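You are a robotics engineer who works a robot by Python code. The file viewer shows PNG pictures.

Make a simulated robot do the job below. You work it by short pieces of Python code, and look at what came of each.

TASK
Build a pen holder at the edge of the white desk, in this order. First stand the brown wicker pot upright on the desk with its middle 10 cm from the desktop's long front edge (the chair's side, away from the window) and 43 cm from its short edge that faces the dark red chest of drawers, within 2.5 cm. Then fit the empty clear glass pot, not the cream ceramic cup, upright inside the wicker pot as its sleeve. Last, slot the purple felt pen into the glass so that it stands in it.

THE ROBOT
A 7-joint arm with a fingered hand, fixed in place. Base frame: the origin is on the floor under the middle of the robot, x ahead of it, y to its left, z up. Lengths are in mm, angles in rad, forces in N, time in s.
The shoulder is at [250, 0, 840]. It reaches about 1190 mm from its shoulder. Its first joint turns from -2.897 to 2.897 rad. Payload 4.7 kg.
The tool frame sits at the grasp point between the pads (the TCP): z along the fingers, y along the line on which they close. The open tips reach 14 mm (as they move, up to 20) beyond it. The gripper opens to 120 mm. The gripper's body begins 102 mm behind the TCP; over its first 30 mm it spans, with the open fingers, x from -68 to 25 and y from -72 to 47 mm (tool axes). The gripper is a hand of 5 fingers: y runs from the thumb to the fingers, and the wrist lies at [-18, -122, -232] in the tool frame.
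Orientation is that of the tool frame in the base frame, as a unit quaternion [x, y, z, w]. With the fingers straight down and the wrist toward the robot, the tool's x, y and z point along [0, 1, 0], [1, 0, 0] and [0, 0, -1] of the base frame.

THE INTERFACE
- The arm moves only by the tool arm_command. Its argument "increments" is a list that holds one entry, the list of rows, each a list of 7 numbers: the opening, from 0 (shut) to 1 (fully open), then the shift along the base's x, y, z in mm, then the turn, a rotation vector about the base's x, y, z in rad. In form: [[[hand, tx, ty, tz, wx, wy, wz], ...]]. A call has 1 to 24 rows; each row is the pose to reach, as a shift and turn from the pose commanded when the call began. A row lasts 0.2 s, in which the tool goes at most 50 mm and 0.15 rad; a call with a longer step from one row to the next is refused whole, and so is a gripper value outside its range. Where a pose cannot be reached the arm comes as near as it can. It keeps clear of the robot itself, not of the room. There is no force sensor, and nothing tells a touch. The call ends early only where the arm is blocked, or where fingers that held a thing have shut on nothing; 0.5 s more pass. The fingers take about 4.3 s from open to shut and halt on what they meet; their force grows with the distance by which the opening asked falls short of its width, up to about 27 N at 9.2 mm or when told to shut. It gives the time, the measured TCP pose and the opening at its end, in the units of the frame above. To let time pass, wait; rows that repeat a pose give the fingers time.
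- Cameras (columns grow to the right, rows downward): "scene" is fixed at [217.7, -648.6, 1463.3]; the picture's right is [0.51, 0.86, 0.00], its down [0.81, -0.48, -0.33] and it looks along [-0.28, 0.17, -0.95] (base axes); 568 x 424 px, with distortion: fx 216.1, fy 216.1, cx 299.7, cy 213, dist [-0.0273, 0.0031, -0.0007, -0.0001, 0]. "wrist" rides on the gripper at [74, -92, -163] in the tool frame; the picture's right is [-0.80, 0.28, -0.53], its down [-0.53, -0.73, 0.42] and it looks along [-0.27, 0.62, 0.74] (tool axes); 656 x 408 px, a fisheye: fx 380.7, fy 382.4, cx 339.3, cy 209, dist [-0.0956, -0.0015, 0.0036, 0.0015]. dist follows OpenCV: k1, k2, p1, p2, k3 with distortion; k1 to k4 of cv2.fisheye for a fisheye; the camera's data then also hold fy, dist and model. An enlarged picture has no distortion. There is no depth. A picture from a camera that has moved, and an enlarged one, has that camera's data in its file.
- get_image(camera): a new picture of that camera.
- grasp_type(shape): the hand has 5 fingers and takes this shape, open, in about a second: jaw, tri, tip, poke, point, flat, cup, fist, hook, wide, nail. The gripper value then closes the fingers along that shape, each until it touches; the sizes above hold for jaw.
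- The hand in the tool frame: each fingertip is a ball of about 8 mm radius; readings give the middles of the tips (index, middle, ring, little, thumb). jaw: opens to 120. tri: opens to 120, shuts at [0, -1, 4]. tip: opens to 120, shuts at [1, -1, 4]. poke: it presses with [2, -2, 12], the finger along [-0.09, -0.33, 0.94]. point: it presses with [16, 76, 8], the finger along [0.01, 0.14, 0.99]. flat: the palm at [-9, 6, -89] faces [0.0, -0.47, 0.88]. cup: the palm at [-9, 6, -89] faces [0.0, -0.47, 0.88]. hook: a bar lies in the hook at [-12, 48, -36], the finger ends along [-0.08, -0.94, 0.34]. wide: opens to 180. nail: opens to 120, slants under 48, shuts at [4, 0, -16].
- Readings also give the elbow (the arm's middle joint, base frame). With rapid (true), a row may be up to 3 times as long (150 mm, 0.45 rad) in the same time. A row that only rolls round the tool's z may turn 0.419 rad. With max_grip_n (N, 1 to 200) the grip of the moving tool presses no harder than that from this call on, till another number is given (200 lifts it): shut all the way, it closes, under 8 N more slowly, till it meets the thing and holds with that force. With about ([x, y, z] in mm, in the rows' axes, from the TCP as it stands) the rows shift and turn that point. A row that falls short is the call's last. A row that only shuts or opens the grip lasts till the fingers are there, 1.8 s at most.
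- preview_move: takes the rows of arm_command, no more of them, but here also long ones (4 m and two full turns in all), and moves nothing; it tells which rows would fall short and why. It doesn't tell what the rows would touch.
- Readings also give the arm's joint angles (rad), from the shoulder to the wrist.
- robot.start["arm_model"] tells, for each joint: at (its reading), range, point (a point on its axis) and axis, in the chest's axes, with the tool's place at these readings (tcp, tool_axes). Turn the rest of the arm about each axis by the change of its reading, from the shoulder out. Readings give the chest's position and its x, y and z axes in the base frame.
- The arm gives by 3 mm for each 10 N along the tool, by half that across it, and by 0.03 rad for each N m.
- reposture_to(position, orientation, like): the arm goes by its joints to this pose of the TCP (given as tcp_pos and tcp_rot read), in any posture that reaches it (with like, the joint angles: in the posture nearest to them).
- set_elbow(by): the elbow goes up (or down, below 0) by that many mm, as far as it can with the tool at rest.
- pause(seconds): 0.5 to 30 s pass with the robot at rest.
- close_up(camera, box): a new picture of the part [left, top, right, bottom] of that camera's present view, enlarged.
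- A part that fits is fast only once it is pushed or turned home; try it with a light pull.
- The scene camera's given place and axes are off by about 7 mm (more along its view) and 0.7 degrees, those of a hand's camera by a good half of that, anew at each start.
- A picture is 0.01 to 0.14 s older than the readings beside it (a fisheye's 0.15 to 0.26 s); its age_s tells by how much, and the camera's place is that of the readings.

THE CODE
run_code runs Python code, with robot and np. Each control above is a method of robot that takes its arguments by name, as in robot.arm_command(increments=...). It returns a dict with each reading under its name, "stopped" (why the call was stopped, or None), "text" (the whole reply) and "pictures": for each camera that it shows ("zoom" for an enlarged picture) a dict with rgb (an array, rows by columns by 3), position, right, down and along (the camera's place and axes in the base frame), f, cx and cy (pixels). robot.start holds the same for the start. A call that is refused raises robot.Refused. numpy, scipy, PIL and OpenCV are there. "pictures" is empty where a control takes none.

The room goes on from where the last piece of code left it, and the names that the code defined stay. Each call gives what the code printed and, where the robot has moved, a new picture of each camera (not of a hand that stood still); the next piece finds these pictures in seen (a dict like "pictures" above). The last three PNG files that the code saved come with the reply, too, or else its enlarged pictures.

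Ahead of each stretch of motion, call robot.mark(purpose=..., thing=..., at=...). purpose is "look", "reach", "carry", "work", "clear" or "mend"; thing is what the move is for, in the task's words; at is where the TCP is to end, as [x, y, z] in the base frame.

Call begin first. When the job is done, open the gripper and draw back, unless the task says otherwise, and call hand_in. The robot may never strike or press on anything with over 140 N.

Request:
begin()

```text
The code runs in /workdir/runs/start0.
time_s: 0.0
tcp_pos: [-222.1, -354.9, 997.4]
tcp_rot: [0.707, 0.707, 0.0, 0.0]
opening: 119.5
shape: jaw
fingertips: [[6.6, 68.1, 2.7], [-13.3, 67.8, 5.3], [-33.0, 69.4, 0.2], [-50.4, 67.1, -21.8], [0.0, -69.6, 3.3]]
joint angles: [2.581, 0.52, -0.059, 1.257, 0.354, 1.969, -2.536]
elbow: [23.8, -138.6, 1250.1]
chest position: [250.1, 0.1, 839.0]
chest axes: [[1.0, 0.0002, 0.0], [-0.0002, 1.0, 0.0001], [0.0, -0.0001, 1.0]]
at 0 s; pictures: scene, wrist
```

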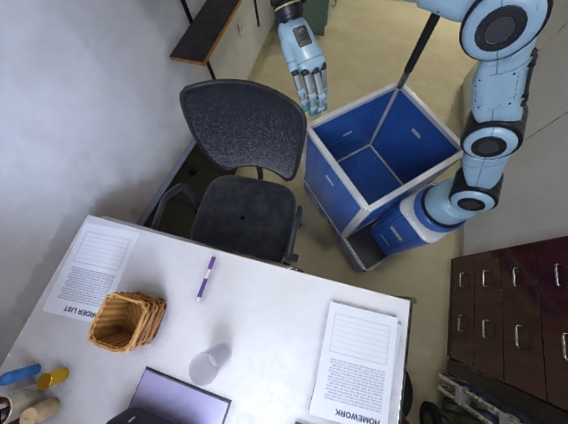

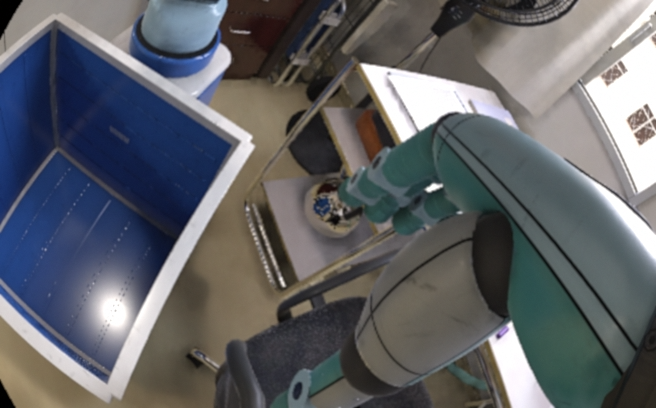

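```python
print(robot.start.keys())
print(robot.start['text'])
print(robot.start['arm_model'])
for k,v in robot.start['pictures'].items():
    print(k,{a:b for a,b in v.items() if a!='rgb'})
from PIL import Image
def zoom(cam,box,name=None):
    r=robot.close_up(camera=cam,box=box)
    p=r['pictures']['zoom']
    print(r['text'],{a:b for a,b in p.items() if a!='rgb'},p['rgb'].shape)
    if name: Image.fromarray(p['rgb']).save(name)
    return p
z1=zoom('scene',[60,230,260,400],'z1.png')
z2=zoom('scene',[0,190,430,424],'z2.png')
```

```text
dict_keys(['stopped', 'text', 'time_s', 'tcp_pos', 'tcp_rot', 'opening', 'shape', 'fingertips', 'joint angles', 'elbow', 'chest position', 'chest axes', 'pictures', 'arm_model'])
time_s: 0.0
tcp_pos: [-222.1, -354.9, 997.4]
tcp_rot: [0.707, 0.707, 0.0, 0.0]
opening: 119.5
shape: jaw
fingertips: [[6.6, 68.1, 2.7], [-13.3, 67.8, 5.3], [-33.0, 69.4, 0.2], [-50.4, 67.1, -21.8], [0.0, -69.6, 3.3]]
joint angles: [2.581, 0.52, -0.059, 1.257, 0.354, 1.969, -2.536]
elbow: [23.8, -138.6, 1250.1]
chest position: [250.1, 0.1, 839.0]
chest axes: [[1.0, 0.0002, 0.0], [-0.0002, 1.0, 0.0001], [0.0, -0.0001, 1.0]]
{'at': [2.58152, 0.52028, -0.05917, 1.25646, 0.35465, 1.96786, -2.53527], 'range': [[-2.86234, 2.86234], [-1.46608, 2.05949], [-0.45379, 1.65806], [0.03491, 2.56563], [-2.86234, 2.86234], [-2.00713, 2.00713], [-3.00197, 3.00197]], 'point': [[0.0, 0.1, -159.9], [0.0, 0.1, 0.1], [-102.7, -64.3, 211.6], [-226.9, -142.2, 411.0], [-348.1, -218.2, 432.8], [-594.5, -372.8, 389.8], [-552.4, -372.8, 333.9]], 'axis': [[0.0, -0.0001, -1.0], [0.5313, -0.8472, 0.0001], [0.5313, -0.8472, 0.0001], [0.5313, -0.8472, 0.0001], [-0.838, -0.5256, -0.1463], [0.4552, -0.8214, 0.3436], [0.6015, -0.0008, -0.7989]], 'slides': [False, False, False, False, False, False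, False], 'tcp': [-472.2, -355.1, 157.5], 'tool_axes': [[0.0001, 1.0, -0.0009], [1.0, -0.0001, -0.0004], [-0.0004, -0.0009, -1.0]]}
scene {'position': array([ 217.7, -648.6, 1463.3]), 'right': array([0.5111, 0.8595, 0.    ]), 'down': array([ 0.8128, -0.4833, -0.3252]), 'along': array([-0.2796,  0.1662, -0.9456]), 'f': 216.1, 'cx': 299.7, 'cy': 213.0, 'fy': 216.1, 'dist': array([-0.0273,  0.0031, -0.0007, -0.0001,  0.    ]), 'model': 'radial', 'age_s': 0.105}
wrist {'position': array([-315.1, -280.5, 1161.2]), 'right': array([ 0.2791, -0.8034,  0.526 ]), 'down': array([-0.7321, -0.5325, -0.4248]), 'along': array([ 0.6214, -0.2665, -0.7369]), 'f': 380.7, 'cx': 339.3, 'cy': 209.0, 'fy': 382.4, 'dist': array([-0.0956, -0.0015,  0.0036,  0.0015]), 'model': 'fisheye', 'age_s': 0.23}
2.35 times; it has an f, cx and cy of its own {'position': array([ 217.7, -648.6, 1463.3]), 'right': array([0.5111, 0.8595, 0.    ]), 'down': array([ 0.8128, -0.4833, -0.3252]), 'along': array([-0.2796,  0.1662, -0.9456]), 'f': 507.8, 'cx': 625.7, 'cy': -40.1, 'age_s': 0.105} (421, 568, 3)
1.26 times; it has an f, cx and cy of its own {'position': array([ 217.7, -648.6, 1463.3]), 'right': array([0.5111, 0.8595, 0.    ]), 'down': array([ 0.8128, -0.4833, -0.3252]), 'along': array([-0.2796,  0.1662, -0.9456]), 'f': 271.4, 'cx': 398.5, 'cy': 125.5, 'age_s': 0.105} (421, 568, 3)
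at 0 s; pictures: z1.png, z2.png
```

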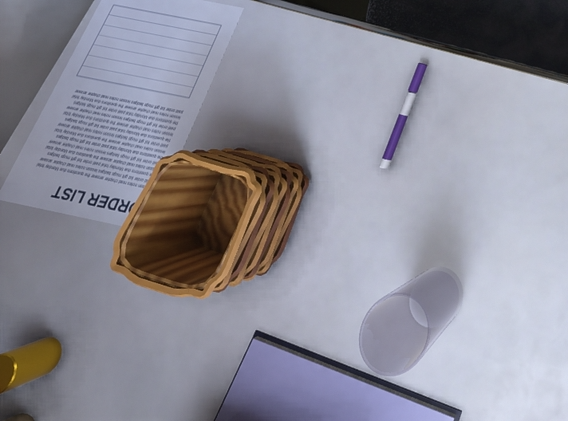

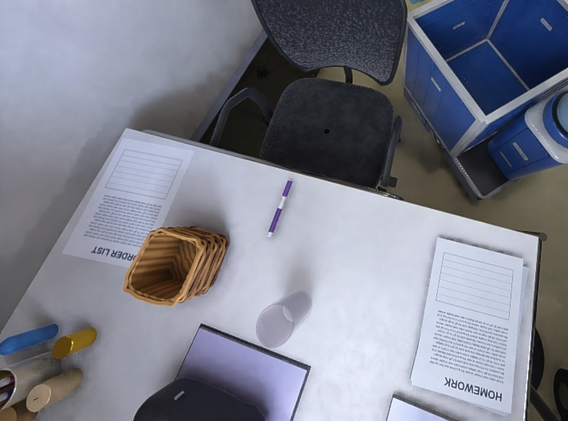

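```python
zw=zoom('scene',[80,280,175,360],'z1.png')
zg=zoom('scene',[165,330,255,400],'z2.png')
zp=zoom('scene',[160,245,255,315],'z3.png')
```

```text
4.95 times; it has an f, cx and cy of its own {'position': array([ 217.7, -648.6, 1463.3]), 'right': array([0.5111, 0.8595, 0.    ]), 'down': array([ 0.8128, -0.4833, -0.3252]), 'along': array([-0.2796,  0.1662, -0.9456]), 'f': 1070.3, 'cx': 1160.9, 'cy': -336.1, 'age_s': 0.105} (421, 568, 3)
5.64 times; it has an f, cx and cy of its own {'position': array([ 217.7, -648.6, 1463.3]), 'right': array([0.5111, 0.8595, 0.    ]), 'down': array([ 0.8128, -0.4833, -0.3252]), 'along': array([-0.2796,  0.1662, -0.9456]), 'f': 1218.4, 'cx': 802.4, 'cy': -666.6, 'age_s': 0.105} (421, 568, 3)
5.83 times; it has an f, cx and cy of its own {'position': array([ 217.7, -648.6, 1463.3]), 'right': array([0.5111, 0.8595, 0.    ]), 'down': array([ 0.8128, -0.4833, -0.3252]), 'along': array([-0.2796,  0.1662, -0.9456]), 'f': 1260.8, 'cx': 829.0, 'cy': -186.1, 'age_s': 0.105} (421, 568, 3)
at 0 s; pictures: z1.png, z2.png, z3.png
```

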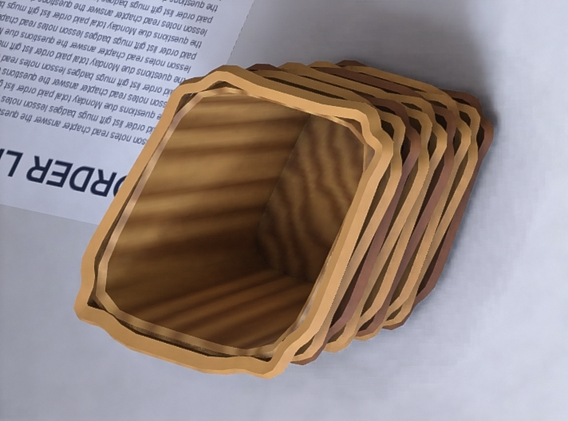

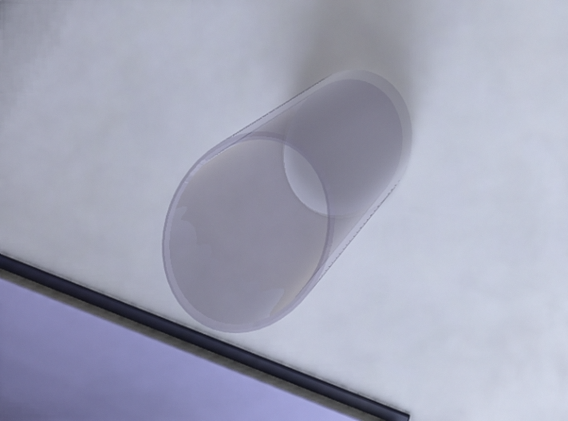

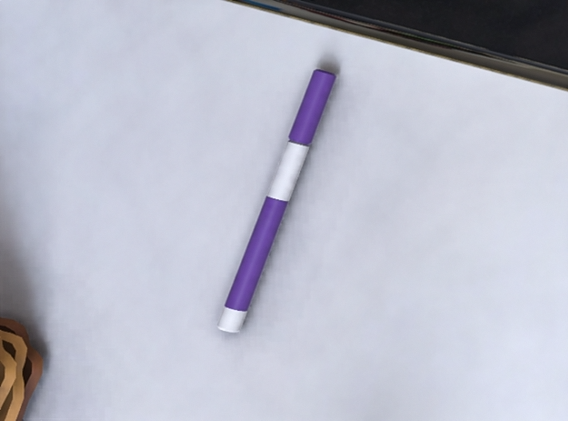

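```python
zc=zoom('scene',[330,270,425,340],'z1.png')
wc=zoom('wrist',[340,40,500,140],'z2.png')
wc2=zoom('wrist',[440,300,600,400],'z3.png')
```

```text
5.82 times; it has an f, cx and cy of its own {'position': array([ 217.7, -648.6, 1463.3]), 'right': array([0.5111, 0.8595, 0.    ]), 'down': array([ 0.8128, -0.4833, -0.3252]), 'along': array([-0.2796,  0.1662, -0.9456]), 'f': 1257.4, 'cx': -176.2, 'cy': -332.6, 'age_s': 0.105} (421, 568, 3)
3.39 times; it has an f, cx and cy of its own {'position': array([-315.1, -280.5, 1161.2]), 'right': array([ 0.2791, -0.8034,  0.526 ]), 'down': array([-0.7321, -0.5325, -0.4248]), 'along': array([ 0.6214, -0.2665, -0.7369]), 'f': 1291.4, 'cx': -2.5, 'cy': 790.6, 'age_s': 0.23} (656, 656, 3)
2.20 times; it has an f, cx and cy of its own {'position': array([-315.1, -280.5, 1161.2]), 'right': array([ 0.2791, -0.8034,  0.526 ]), 'down': array([-0.7321, -0.5325, -0.4248]), 'along': array([ 0.6214, -0.2665, -0.7369]), 'f': 839.1, 'cx': -235.2, 'cy': -102.7, 'age_s': 0.23} (656, 656, 3)
at 0 s; pictures: z1.png, z2.png, z3.png
```

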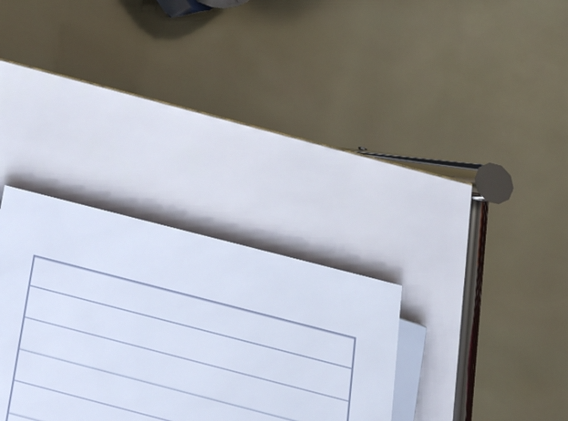

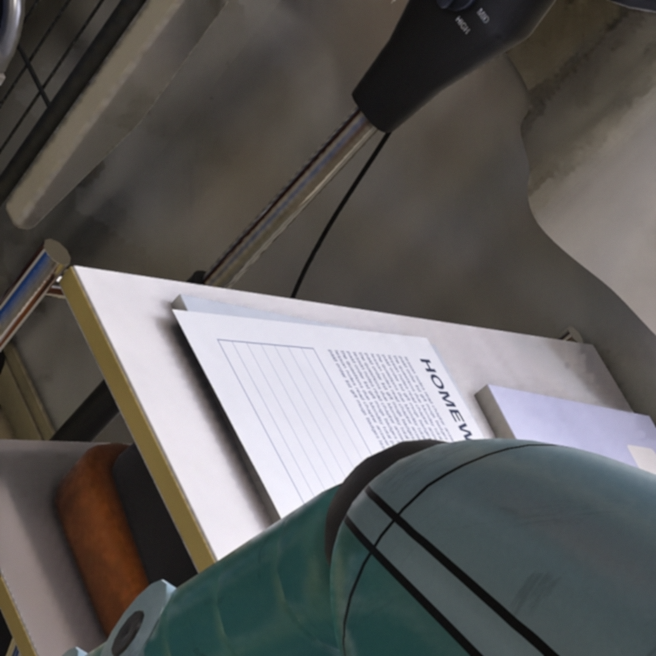

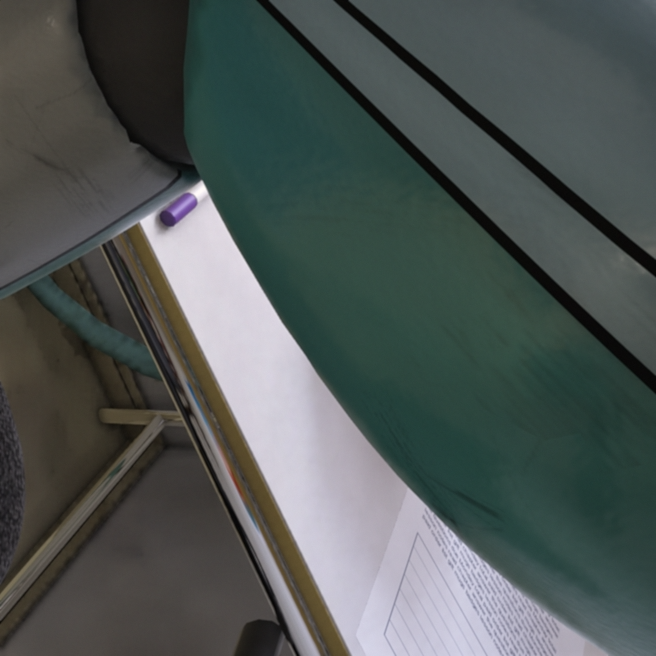

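```python
import cv2
from scipy.spatial.transform import Rotation as Rot
np.set_printoptions(precision=3,suppress=True,linewidth=160)
def ray(p,u,v):
    if 'dist' in p:
        K=np.array([[p['f'],0,p['cx']],[0,p['fy'],p['cy']],[0,0,1.]])
        pt=np.array([[[u,v]]],float)
        if p['model']=='fisheye': x,y=cv2.fisheye.undistortPoints(pt,K,np.array(p['dist'],float))[0,0]
        else: x,y=cv2.undistortPoints(pt,K,np.array(p['dist'],float))[0,0]
    else:
        x=(u-p['cx'])/p['f']; y=(v-p['cy'])/p['f']
    d=x*p['right']+y*p['down']+p['along']
    return np.array(p['position'],float),d/np.linalg.norm(d)
def proj(p,P):
    P=np.atleast_2d(np.array(P,float))-p['position']
    c=np.stack([P@p['right'],P@p['down'],P@p['along']],1)
    if 'dist' in p:
        K=np.array([[p['f'],0,p['cx']],[0,p['fy'],p['cy']],[0,0,1.]])
        if p['model']=='fisheye': return cv2.fisheye.projectPoints(c[None],np.zeros(3),np.zeros(3),K,np.array(p['dist'],float))[0][0]
        return cv2.projectPoints(c,np.zeros(3),np.zeros(3),K,np.array(p['dist'],float))[0][:,0]
    return np.stack([p['cx']+p['f']*c[:,0]/c[:,2],p['cy']+p['f']*c[:,1]/c[:,2]],1)
def onz(p,u,v,z):
    o,d=ray(p,u,v); return o+d*(z-o[2])/d[2]
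def tri(*rs):
    A=np.zeros((3,3));b=np.zeros(3)
    for o,d in rs:
        M=np.eye(3)-np.outer(d,d);A+=M;b+=M@o
    X=np.linalg.solve(A,b)
    return X,[round(float(np.linalg.norm(np.cross(X-o,d))),1) for o,d in rs]
print('corner',tri(ray(zc,471,184),ray(wc,73,265)))
print('paper',tri(ray(zc,401,285),ray(wc,172,309)))
print('box',tri(ray(zc,355,338),ray(wc,218,340)))
print('post',tri(ray(zc,494,183),ray(wc,57,252)))
print('pen',tri(ray(zp,324,72),ray(wc2,166,218)))
S=robot.start['pictures']['scene']
for z in (720,750):
  print(z,[onz(S,*q,z) for q in [(410,299),(88,214),(0,362),(400,424)]])
```

```text
corner (array([ 436.325, -363.571,  729.272]), [6.1, 6.1])
paper (array([ 452.324, -431.295,  740.103]), [5.9, 5.9])
box (array([ 459.249, -468.112,  740.433]), [5.4, 5.4])
post (array([ 443.321, -351.285,  725.416]), [5.8, 5.8])
pen (array([  -6.551, -843.595,  738.168]), [4.5, 4.5])
720 [array([ 433.091, -361.82 ,  720.   ]), array([ -400.711, -1197.188,   720.   ]), array([  -55.271, -1555.266,   720.   ]), array([ 675.708, -595.721,  720.   ])]
750 [array([ 424.398, -373.394,  750.   ]), array([ -375.752, -1175.046,   750.   ]), array([  -44.254, -1518.673,   750.   ]), array([ 657.223, -597.856,  750.   ])]
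at 0 s; pictures: none, as the robot has not moved
```

```python
ZD=730
from scipy.optimize import least_squares
def circ(P):
    P=np.array(P)[:,:2];A=np.c_[2*P,np.ones(len(P))];s=np.linalg.lstsq(A,(P**2).sum(1),rcond=None)[0]
    r=np.sqrt(s[2]+s[0]**2+s[1]**2);return s[:2],r,np.abs(np.linalg.norm(P-s[:2],axis=1)-r).max()
gb=[(335,72),(360,69),(385,79),(405,105),(412,135),(406,168)]
gt=[(163,240),(172,197),(200,157),(235,137),(265,131),(295,141),(322,172),(333,215),(326,262),(300,305),(265,327),(235,332),(200,321),(172,285)]
print('glass bottom',circ([onz(zg,*q,ZD) for q in gb]))
for h in (80,90,100,110,120,130): print(h,circ([onz(zg,*q,ZD+h) for q in gt]))
print('pen',onz(zp,325,71,ZD+6),onz(zp,229,331,ZD+6), np.linalg.norm(onz(zp,267,197,ZD+6)-onz(zp,288,202,ZD+6)))
for h in (100,120,130,140):
    print(h,[onz(zw,*q,ZD+h)[:2] for q in [(197,66),(398,125),(287,385),(68,322)]])
print('base',[onz(zw,*q,ZD+5)[:2] for q in [(500,110),(420,305),(340,58)]])
Image.fromarray(zw['rgb']).resize((1136,842),Image.LANCZOS).save('z1.png')
```

```text
glass bottom (array([ 261.647, -950.177]), np.float64(34.20300164239172), np.float64(0.2104335011705274))
80 (array([ 265.136, -968.391]), np.float64(38.29814393449274), np.float64(0.827612877443201))
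90 (array([ 264.41 , -963.496]), np.float64(37.71191794438175), np.float64(0.8149446870553803))
100 (array([ 263.684, -958.601]), np.float64(37.12569195424739), np.float64(0.802276496695498))
110 (array([ 262.958, -953.706]), np.float64(36.53946596413313), np.float64(0.789608306308935))
120 (array([ 262.231, -948.811]), np.float64(35.95323997401081), np.float64(0.7769401159350338))
130 (array([ 261.505, -943.916]), np.float64(35.367013983893216), np.float64(0.764271925552066))
pen [ -10.977 -846.925  736.   ] [  89.987 -945.893  736.   ] 12.255157447422356
100 [array([  -40.022, -1116.811]), array([   46.357, -1030.467]), array([  136.519, -1116.873]), array([   50.898, -1206.196])]
120 [array([  -31.883, -1102.025]), array([   51.769, -1018.408]), array([  139.082, -1102.085]), array([   56.166, -1188.586])]
130 [array([  -27.813, -1094.632]), array([   54.474, -1012.378]), array([  140.364, -1094.69 ]), array([   58.8  , -1179.782])]
140 [array([  -23.743, -1087.238]), array([   57.18 , -1006.348]), array([  141.646, -1087.296]), array([   61.434, -1170.977])]
base [array([   44.962, -1029.861]), array([  124.112, -1107.315]), array([  -36.828, -1107.301])]
at 0 s; pictures: z1.png
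```

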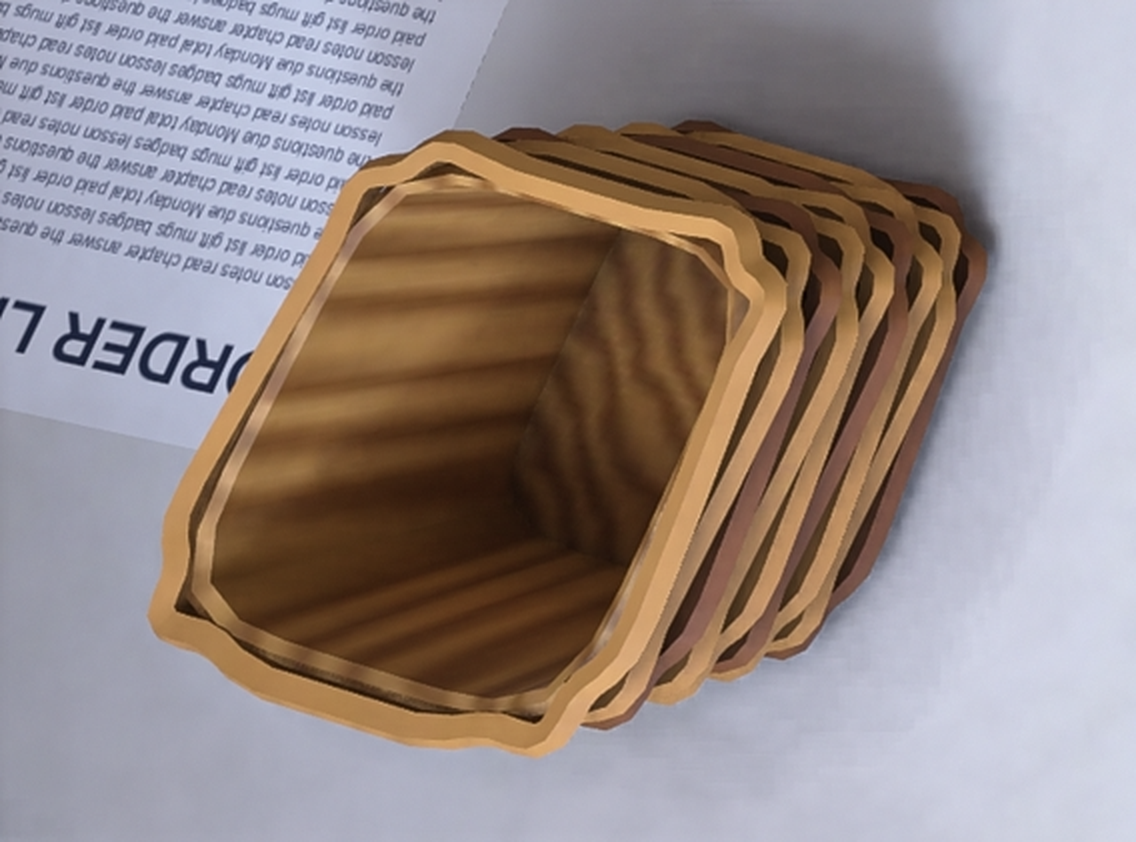

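```python
AM=robot.start['arm_model']
CH=np.array(robot.start['chest position']);Q0=np.array(AM['at']);LIM=np.array(AM['range'])
PT=np.array(AM['point']);AX=np.array(AM['axis']);AX/=np.linalg.norm(AX,axis=1)[:,None]
R0=Rot.from_matrix(np.array(AM['tool_axes']).T).as_matrix()
def fk(q,allp=False):
    R=np.eye(3);t=np.zeros(3);pts=[]
    for i in range(7):
        pts.append(R@PT[i]+t+CH)
        Ri=Rot.from_rotvec(AX[i]*(q[i]-Q0[i])).as_matrix()
        t=R@(PT[i]-Ri@PT[i])+t;R=R@Ri
    p=R@np.array(AM['tcp'])+t+CH
    return (p,R@R0,np.array(pts)) if allp else (p,R@R0)
def ik(p,R,q0=None,w=0.3):
    q0=Q0 if q0 is None else np.array(q0)
    def f(q):
        a,B=fk(q);return np.r_[a-p,300*Rot.from_matrix(B@R.T).as_rotvec(),w*(q-q0)]
    s=least_squares(f,np.clip(q0,LIM[:,0]+1e-3,LIM[:,1]-1e-3),bounds=(LIM[:,0],LIM[:,1]))
    return s.x,float(np.linalg.norm(s.fun[:6]))
best=0
for a in np.linspace(*LIM[2],60):
    for b in np.linspace(LIM[3,0],0.8,30):
        q=Q0.copy();q[2]=a;q[3]=b
        d=np.linalg.norm(fk(q,True)[2][5]-CH)
        if d>best:best=d;bq=(a,b)
print(best,bq)
def frame(y,z):
    z=np.array(z,float);z/=np.linalg.norm(z);y=np.array(y,float);y=y-z*(y@z);y/=np.linalg.norm(y)
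    return np.stack([np.cross(y,z),y,z],1)
def az(d): d=np.radians(d);return np.array([np.cos(d),np.sin(d),0])
UP=np.array([0,0,1.]);WR=np.array([-18,-122,-232.])
pot=np.array([44,-1108,0.])
for nm,za,ya in (('index up',-45,-135),('index down',-135,-45)):
  for pch in (10,20,30,40,50):
    R=frame(az(ya),az(za)*np.cos(np.radians(pch))-UP*np.sin(np.radians(pch)))
    p=pot+[0,0,805]
    w=p+R@WR
    q,e=ik(p,R)
    print(nm,pch,w,round(np.linalg.norm(w-CH)),q,round(e,1))
for z in (850,900,950,1000): print(z,[onz(S,*q,z)[:2] for q in [(182,92),(240,80),(305,112)]])
zb=zoom('scene',[0,330,240,424],'z1.png')
zch=zoom('scene',[130,0,370,270],'z2.png')
zh=zoom('scene',[255,0,355,120],'z3.png')
```

```text
925.7889183021954 (np.float64(-0.16743745762711865), np.float64(0.2723517241379311))
index up 10 [ -33.5   -857.966  827.56 ] 904 [ 1.89   1.341 -0.099  0.672  1.943  0.482 -0.588] 0.0
index up 20 [ -28.242 -863.224  867.434] 908 [ 1.883  1.327 -0.123  0.646  1.517  0.405 -0.28 ] 0.0
index up 30 [ -18.167 -873.299  905.412] 916 [ 1.869  1.346 -0.145  0.55   0.943  0.419  0.184] 0.0
index up 40 [  -3.583 -887.883  940.338] 929 [ 1.849  1.462 -0.173  0.271  0.433  0.609  0.592] 2.6
index up 50 [  15.068 -906.534  971.152] 946 [ 1.822  1.435 -0.173  0.271  0.203  0.684  0.692] 16.5
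index down 10 [ 117.079 -862.387  863.013] 873 [ 1.724  1.106  0.083  0.8   -0.075 -0.28  -1.396] 0.0
index down 20 [ 107.535 -871.931  901.263] 886 [ 1.733  1.003  0.436  0.366  0.867  0.067 -2.235] 0.0
index down 30 [  93.439 -886.027  936.588] 905 [ 1.746  1.223 -0.091  0.653  0.459  0.221 -1.728] 0.0
index down 40 [  75.22  -904.246  967.916] 930 [ 1.762  1.433 -0.173  0.271  0.28   0.599 -1.431] 3.4
index down 50 [  53.431 -926.035  994.292] 959 [ 1.779  1.416 -0.173  0.271  0.343  0.712 -1.387] 27.2
850 [array([-607.584, -676.403]), array([-547.936, -461.505]), array([-284.122, -328.045])]
900 [array([-540.301, -674.136]), array([-485.517, -476.758]), array([-243.21 , -354.179])]
950 [array([-473.019, -671.869]), array([-423.097, -492.011]), array([-202.298, -380.312])]
1000 [array([-405.737, -669.603]), array([-360.678, -507.264]), array([-161.387, -406.446])]
2.21 times; it has an f, cx and cy of its own {'position': array([ 217.7, -648.6, 1463.3]), 'right': array([0.511, 0.86 , 0.   ]), 'down': array([ 0.813, -0.483, -0.325]), 'along': array([-0.28 ,  0.166, -0.946]), 'f': 477.6, 'cx': 701.3, 'cy': -99.0, 'age_s': 0.105} (421, 568, 3)
1.51 times; it has an f, cx and cy of its own {'position': array([ 217.7, -648.6, 1463.3]), 'right': array([0.511, 0.86 , 0.   ]), 'down': array([ 0.813, -0.483, -0.325]), 'along': array([-0.28 ,  0.166, -0.946]), 'f': 326.5, 'cx': 362.3, 'cy': 333.3, 'age_s': 0.105} (421, 568, 3)
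3.37 times; it has an f, cx and cy of its own {'position': array([ 217.7, -648.6, 1463.3]), 'right': array([0.511, 0.86 , 0.   ]), 'down': array([ 0.813, -0.483, -0.325]), 'along': array([-0.28 ,  0.166, -0.946]), 'f': 728.8, 'cx': 265.6, 'cy': 735.9, 'age_s': 0.105} (421, 568, 3)
at 0 s; pictures: z1.png, z2.png, z3.png
```

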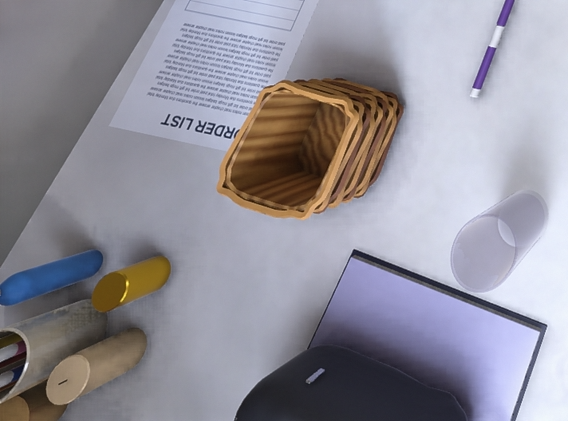

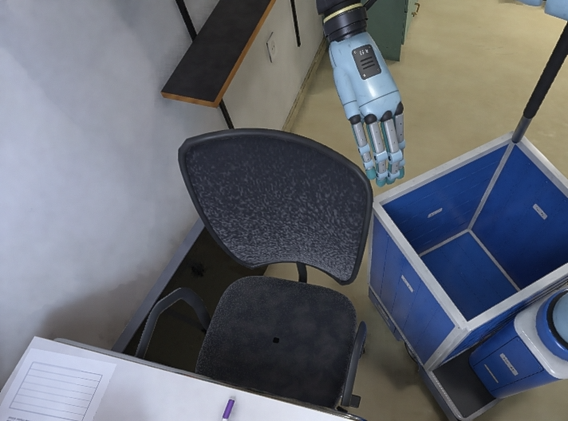

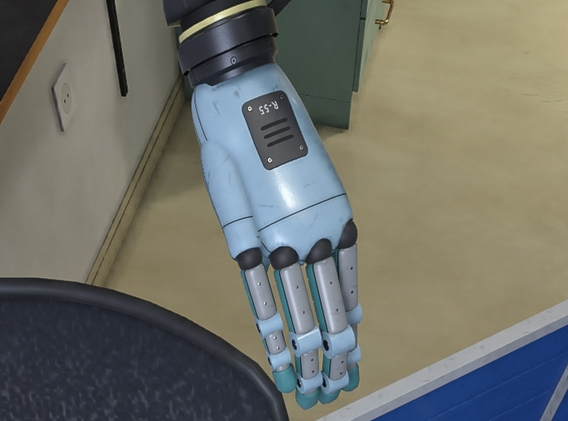

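```python
robot.mark(purpose='reach',thing='brown wicker pot',at=[83,-1069,820])
r=robot.grasp_type(shape='tri');print(r['text']);cur=r
def pose(r): return np.array(r['tcp_pos'],float),Rot.from_quat(r['tcp_rot']).as_matrix()
def tips(r):
    p,R=pose(r);return p+np.array(r['fingertips'])@R.T
def zoom(cam,box,name=None):
    p=robot.close_up(camera=cam,box=[int(b) for b in box])['pictures']['zoom']
    if name: Image.fromarray(p['rgb']).save(name)
    return p
def over(p,name,pts=(),lines=(),sc=2,rad=None):
    im=cv2.resize(np.ascontiguousarray(p['rgb']),None,fx=sc,fy=sc,interpolation=cv2.INTER_CUBIC)
    for P in pts:
        u=(proj(p,P)[0]+0.5)*sc-0.5
        rr=3 if rad is None else int(rad*p['f']/((np.array(P)-p['position'])@p['along'])*sc)
        cv2.circle(im,(int(round(u[0])),int(round(u[1]))),rr,(255,0,0),1,cv2.LINE_AA)
    for L in lines:
        u=(proj(p,L)+0.5)*sc-0.5
        cv2.polylines(im,[np.round(u*16).astype(np.int32)],False,(0,255,0),1,cv2.LINE_AA,4)
    Image.fromarray(im).save(name)
zh=zoom('scene',[270,45,350,120])
over(zh,'z1.png',tips(r),rad=8)
w=robot.get_image(camera='wrist')['pictures']['wrist']
over(w,'z2.png',tips(r))
```

```text
time_s: 0.9
tcp_pos: [-222.2, -354.8, 997.4]
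tcp_rot: [0.707, 0.707, -0.001, 0.001]
opening: 118.7
shape: tri
fingertips: [[10.2, 68.4, 3.8], [-10.2, 67.8, 4.5], [-29.8, -9.0, -64.3], [-42.9, -11.0, -67.6], [0.2, -69.4, 1.8]]
joint angles: [2.581, 0.52, -0.059, 1.257, 0.354, 1.969, -2.534]
elbow: [23.8, -138.6, 1250.1]
chest position: [250.1, -0.0, 839.0]
chest axes: [[1.0, -0.0001, 0.0], [0.0001, 1.0, 0.0001], [0.0, -0.0001, 1.0]]
at 1 s; pictures: scene, wrist, z1.png, z2.png
```

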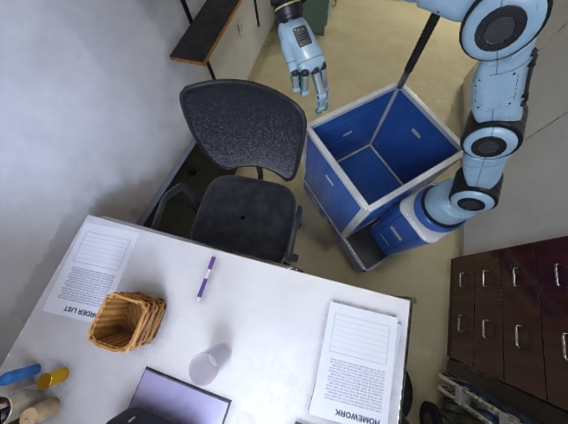

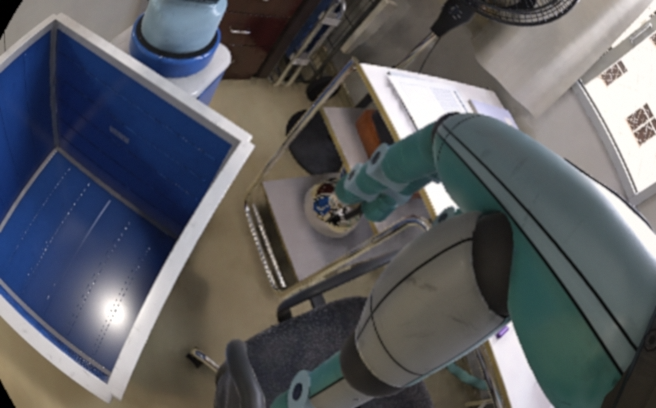

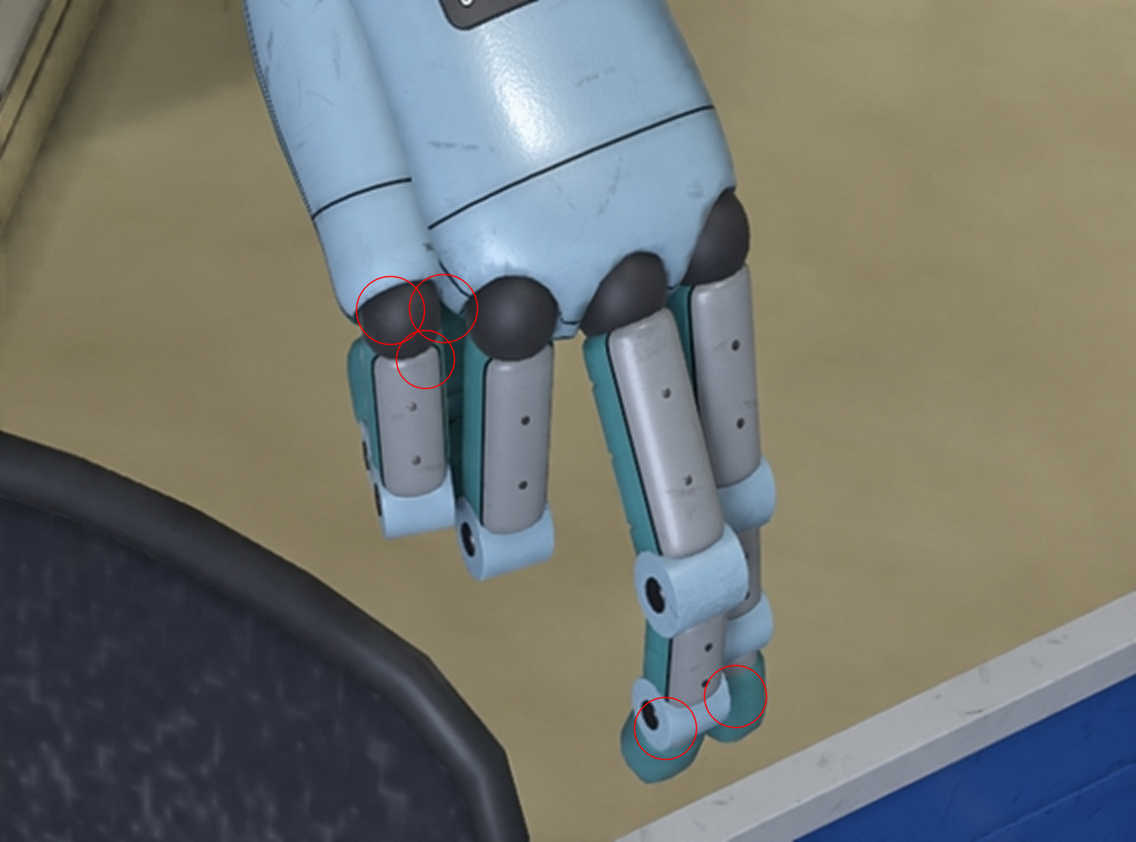

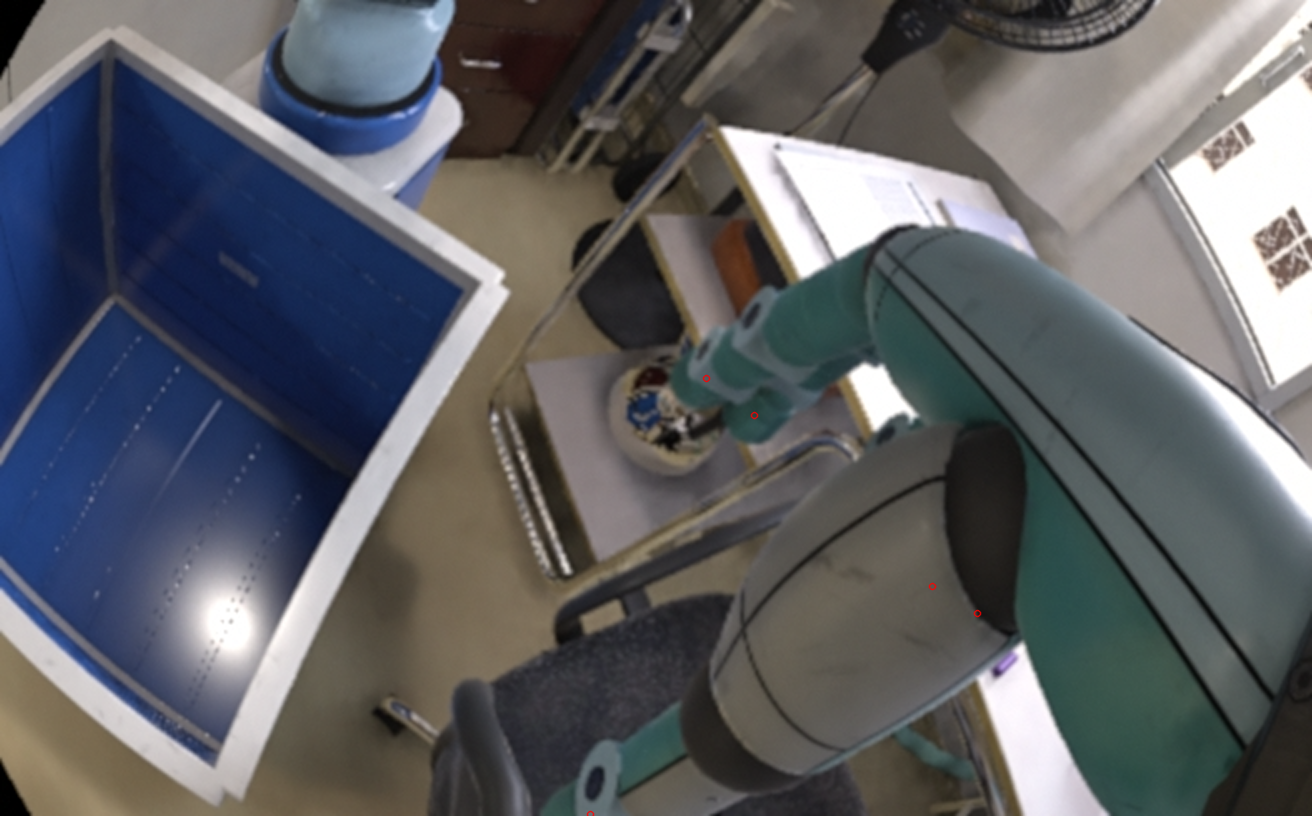

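```python
from scipy.interpolate import PchipInterpolator
from scipy.spatial.transform import Slerp
cmd={'p':pose(cur)[0],'R':frame([1,0,0],[0,0,-1]),'g':1.0}
W0=w; LOG=[]
def plan(wps,step=40,ang=0.12,ease=True):
    P=np.array([cmd['p']]+[np.array(w[0],float) for w in wps]);Rs=Rot.from_matrix([cmd['R']]+[w[1] for w in wps]);G=[cmd['g']]+[w[2] for w in wps]
    d=[max(np.linalg.norm(P[i+1]-P[i])/step,(Rs[i+1]*Rs[i].inv()).magnitude()/ang,abs(G[i+1]-G[i])/0.06,1e-3) for i in range(len(wps))]
    s=np.r_[0,np.cumsum(d)];fp=PchipInterpolator(s,P);fr=Slerp(s,Rs)
    n=int(np.ceil(s[-1]))+(1 if ease else 0)
    while True:
        v=np.ones(n)
        if ease and n>=3: v[0]=v[-1]=0.5
        t=np.minimum(np.cumsum(v)/v.sum()*s[-1],s[-1])
        pp=fp(t);rr=fr(t)
        al=np.vstack([P[0],pp]);ar=fr(np.r_[0,t])
        if np.linalg.norm(np.diff(al,axis=0),axis=1).max()<49 and (ar[1:]*ar[:-1].inv()).magnitude().max()<0.147: break
        n+=1
    return [(pp[i],rr[i].as_matrix(),float(np.interp(t[i],s,G))) for i in range(n)]
def rows(path): return [[float(np.clip(g,0,1)),*map(float,p-cmd['p']),*map(float,Rot.from_matrix(R@cmd['R'].T).as_rotvec())] for p,R,g in path]
def prev(path):
    if len(path)>24: path=[path[int(round(i))] for i in np.linspace(0,len(path)-1,24)]
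    print(len(path),robot.preview_move(increments=[rows(path)])['text'])
def go(path,**kw):
    global cur
    while path:
        part,path=path[:24],path[24:]
        cur=robot.arm_command(increments=[rows(part)],**kw)
        cmd.update(p=np.array(part[-1][0],float),R=part[-1][1],g=part[-1][2])
        p,R=pose(cur)
        LOG.append(cur)
        if cur['stopped']: print('STOPPED',cur['stopped']);break
    print(cur['text']);print('err',p-cmd['p'],Rot.from_matrix(R@cmd['R'].T).as_rotvec())
    return cur
def rot(axis,deg): return Rot.from_rotvec(np.array(axis)*np.radians(deg)).as_matrix()
Rb=frame(az(-135),-UP)
Rpot=Rb@rot([1,0,0],-15)@rot([0,1,0],18)
print(Rpot)
Gp=np.array([83,-1069,818.])
print(Gp+Rpot@WR,np.linalg.norm(Gp+Rpot@WR-CH))
pre=Gp-Rpot[:,2]*110
path=plan([([-60,-640,1020],Slerp([0,1],Rot.from_matrix([cmd['R'],Rpot]))(0.5).as_matrix(),0.7),(pre,Rpot,0.45)])
q=np.array(cur['joint angles'])
for p,R,g in path[::2]+[(Gp,Rpot,0)]:
    q,e=ik(p,R,q);print(p,q,round(e,2),fk(q,True)[2][3])
prev(path+[(Gp,Rpot,0.45)])
def wcam(p,R):
    p0,Rr=pose(robot.start);w0=robot.start['pictures']['wrist'];c=dict(w0)
    c['position']=p+R@Rr.T@(w0['position']-p0)
    for k in('right','down','along'):c[k]=R@Rr.T@w0[k]
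    return c
for i,(p,R,g) in enumerate(path): print(i,proj(wcam(p,R),[[44,-1108,840],[262,-950,790],[40,-900,736],[436,-363,730]]).round().tolist())
```

```text
[[ 0.729 -0.683  0.044]
 [-0.616 -0.683 -0.393]
 [ 0.298  0.259 -0.919]]
[ 142.892 -883.511  994.178] 903.516360978565
[-213.348 -367.381 1000.602] [ 2.572  0.517 -0.061  1.258  0.4    1.956 -2.466] 0.0 [  26.101 -143.279 1251.205]
[-178.676 -419.465 1010.4  ] [ 2.529  0.492 -0.059  1.289  0.564  1.857 -2.21 ] 0.0 [  40.713 -146.911 1257.535]
[-145.276 -474.263 1016.176] [ 2.477  0.458 -0.052  1.336  0.697  1.706 -1.983] 0.0 [  58.663 -149.697 1264.951]
[-113.269 -531.638 1018.994] [ 2.413  0.422 -0.041  1.389  0.801  1.517 -1.78 ] 0.0 [  78.549 -152.827 1272.059]
[ -82.778 -591.456 1019.915] [ 2.335  0.391 -0.03   1.436  0.879  1.3   -1.588] 0.0 [  98.638 -157.995 1277.447]
[ -53.906 -653.602 1019.79 ] [ 2.241  0.377 -0.022  1.464  0.923  1.066 -1.391] 0.0 [ 116.953 -167.957 1279.524]
[ -26.243 -718.529 1013.636] [ 2.135  0.393 -0.018  1.464  0.922  0.829 -1.178] 0.0 [ 131.402 -187.573 1275.636]
[   0.347 -786.391  999.93 ] [ 2.022  0.444 -0.023  1.434  0.841  0.594 -0.899] 0.0 [ 143.919 -218.785 1264.268]
[  25.762 -857.072  979.981] [ 1.912  0.543 -0.047  1.362  0.558  0.402 -0.427] 0.0 [ 156.693 -263.274 1241.893]
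[  49.898 -930.458  955.098] [ 1.81   0.68  -0.057  1.206 -0.047  0.354  0.359] 0.0 [ 171.987 -320.522 1201.837]
[   72.65  -1006.433   926.591] [ 1.722  0.889 -0.085  0.929 -0.476  0.52   0.947] 0.0 [ 190.582 -389.792 1131.057]
[   83. -1069.   818.] [ 1.691  1.156 -0.101  0.674 -0.565  0.563  1.08 ] 0.0 [ 195.338 -452.729 1020.447]
23 every row is in reach
fingertips at the last pose, as now bent (base frame): [[44.0, -1124.0, 835.0], [29.0, -1111.0, 828.0], [65.0, -1020.0, 866.0], [56.0, -1009.0, 864.0], [130.0, -1023.0, 798.0]]
0 [[580.0, 327.0], [532.0, 233.0], [505.0, 316.0], [339.0, 58.0]]
1 [[565.0, 301.0], [507.0, 209.0], [485.0, 296.0], [294.0, 47.0]]
2 [[548.0, 277.0], [479.0, 187.0], [463.0, 279.0], [248.0, 41.0]]
3 [[528.0, 254.0], [449.0, 167.0], [440.0, 264.0], [201.0, 39.0]]
4 [[507.0, 233.0], [418.0, 151.0], [416.0, 251.0], [154.0, 43.0]]
5 [[485.0, 215.0], [386.0, 137.0], [392.0, 242.0], [107.0, 52.0]]
6 [[462.0, 199.0], [352.0, 126.0], [367.0, 236.0], [62.0, 68.0]]
7 [[437.0, 185.0], [318.0, 119.0], [341.0, 233.0], [19.0, 92.0]]
8 [[412.0, 174.0], [283.0, 116.0], [317.0, 234.0], [-21.0, 122.0]]
9 [[387.0, 166.0], [247.0, 118.0], [293.0, 239.0], [-57.0, 161.0]]
10 [[363.0, 161.0], [213.0, 124.0], [272.0, 249.0], [-88.0, 207.0]]
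11 [[341.0, 160.0], [182.0, 134.0], [254.0, 262.0], [-115.0, 259.0]]
12 [[320.0, 160.0], [151.0, 149.0], [239.0, 279.0], [-138.0, 320.0]]
13 [[301.0, 163.0], [123.0, 168.0], [228.0, 299.0], [814.0, 32.0]]
14 [[284.0, 168.0], [97.0, 192.0], [223.0, 322.0], [757.0, -15.0]]
15 [[270.0, 176.0], [75.0, 223.0], [223.0, 348.0], [700.0, -59.0]]
16 [[260.0, 186.0], [58.0, 260.0], [231.0, 377.0], [640.0, -97.0]]
17 [[254.0, 199.0], [47.0, 305.0], [248.0, 407.0], [577.0, -131.0]]
18 [[254.0, 214.0], [47.0, 359.0], [274.0, 436.0], [512.0, -157.0]]
19 [[262.0, 231.0], [61.0, 420.0], [310.0, 461.0], [445.0, -176.0]]
20 [[278.0, 249.0], [95.0, 486.0], [354.0, 481.0], [377.0, -188.0]]
21 [[291.0, 258.0], [120.0, 519.0], [379.0, 487.0], [344.0, -192.0]]
at 1 s; pictures: scene, wrist
```

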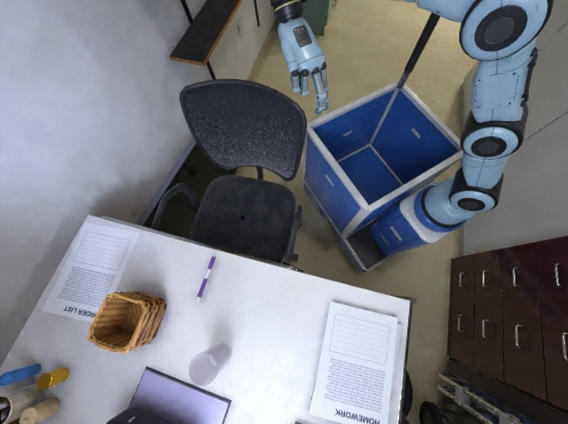

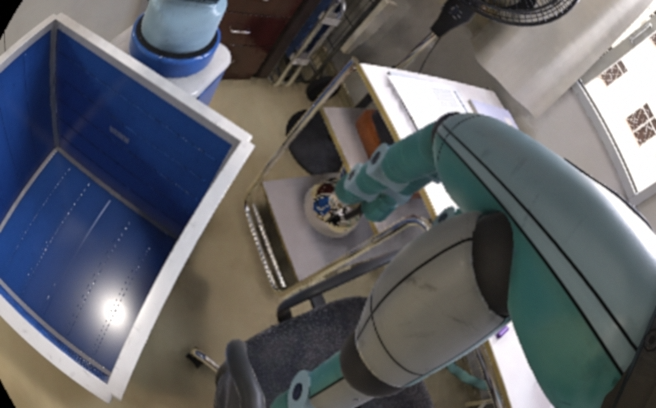

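```python
robot.mark(purpose='reach',thing='brown wicker pot',at=[83,-1069,818])
r1=go(path[:16])
print(r1['pictures'].keys())
```

```text
time_s: 4.8
tcp_pos: [14.3, -823.5, 990.4]
tcp_rot: [0.983, -0.073, 0.079, 0.148]
opening: 68.4
shape: tri
fingertips: [[10.5, 42.8, 5.5], [-9.6, 43.1, 3.9], [-30.0, -7.9, -65.9], [-42.4, -10.0, -74.0], [-0.1, -42.8, 4.4]]
joint angles: [1.963, 0.468, 0.019, 1.372, 0.73, 0.49, -0.689]
elbow: [149.8, -240.3, 1252.3]
joints allow a turn about the tool's z of: [0.175, -1.571]
chest position: [250.1, -0.1, 839.0]
chest axes: [[1.0, 0.0, -0.0001], [0.0, 1.0, 0.0002], [0.0001, -0.0002, 1.0]]
err [ 1.092 -2.113 -0.254] [ 0.001 -0.001  0.003]
dict_keys([])
at 5 s; pictures: scene, wrist
```

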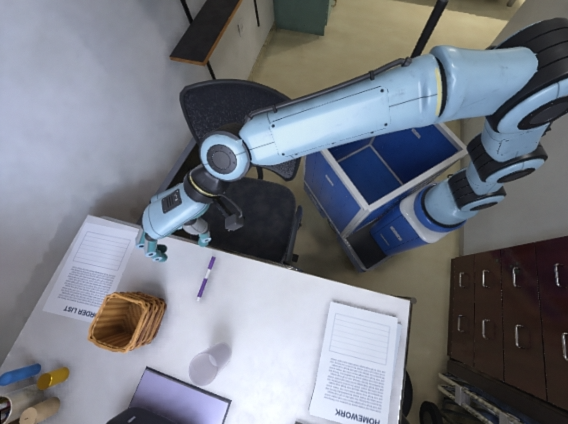

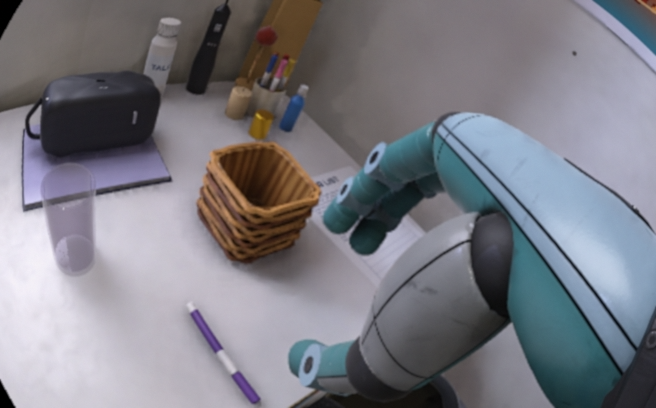

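```python
W1=seen['wrist'];S1=seen['scene']
w1p=zoom('wrist',[185,130,330,275],'z1.png')
w1g=zoom('wrist',[15,150,180,290],'z2.png')
w1n=zoom('wrist',[175,290,335,408],'z3.png')
```

```text
at 5 s; pictures: z1.png, z2.png, z3.png
```

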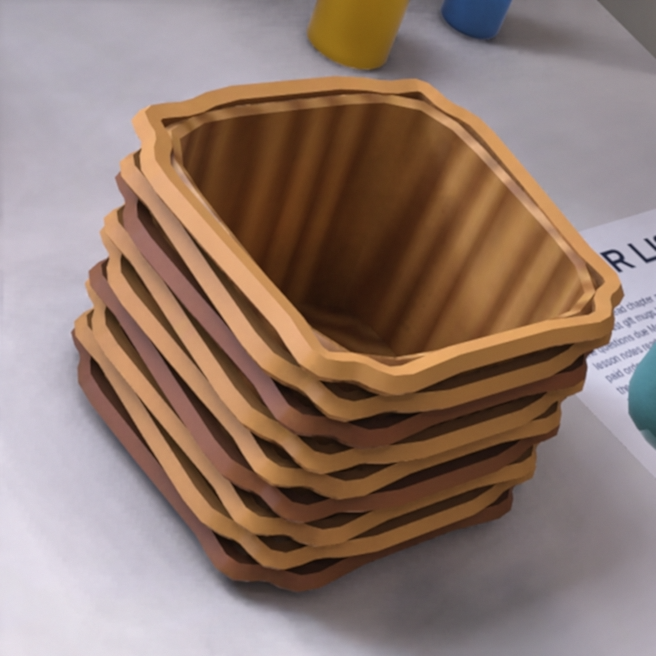

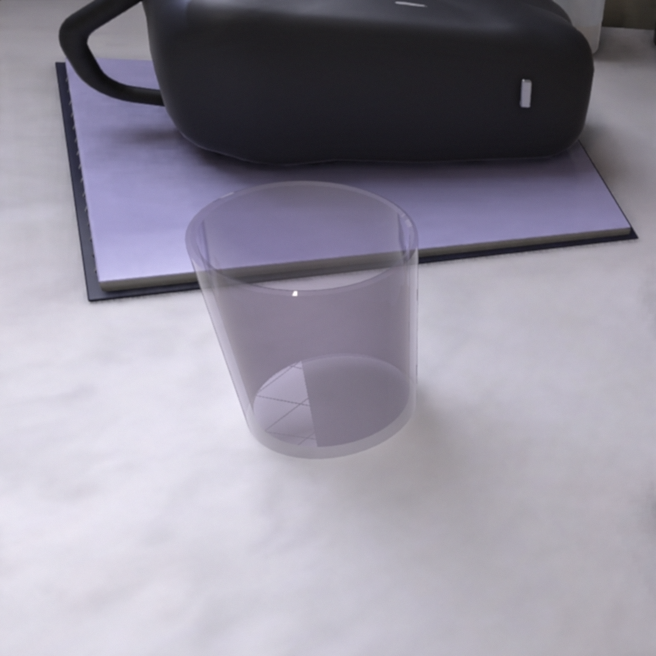

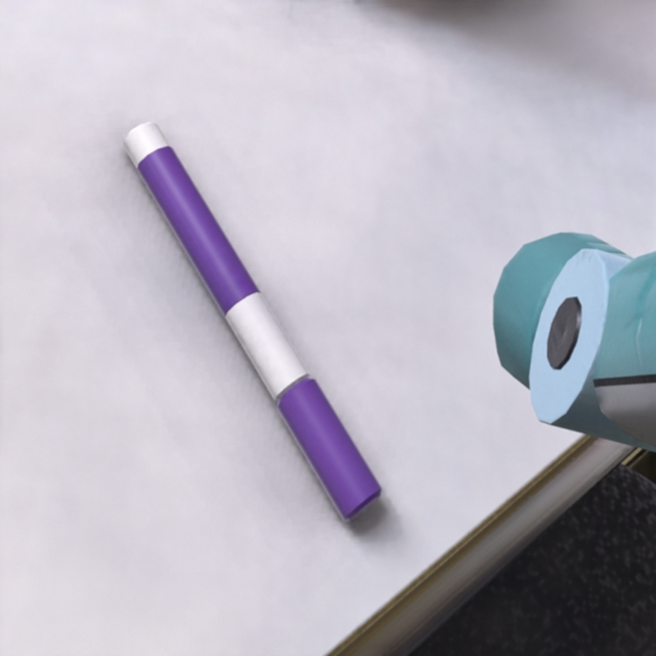

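```python
s1h=zoom('scene',[130,205,220,275]);over(s1h,'z1.png',tips(r1)[[0,1,4]],rad=8)
w1h=zoom('wrist',[270,180,420,400]);over(w1h,'z2.png',tips(r1)[[0,1,4]],rad=8,sc=1)
s1b=zoom('scene',[135,354,240,424],'z3.png')
```

```text
at 5 s; pictures: z1.png, z2.png, z3.png
```

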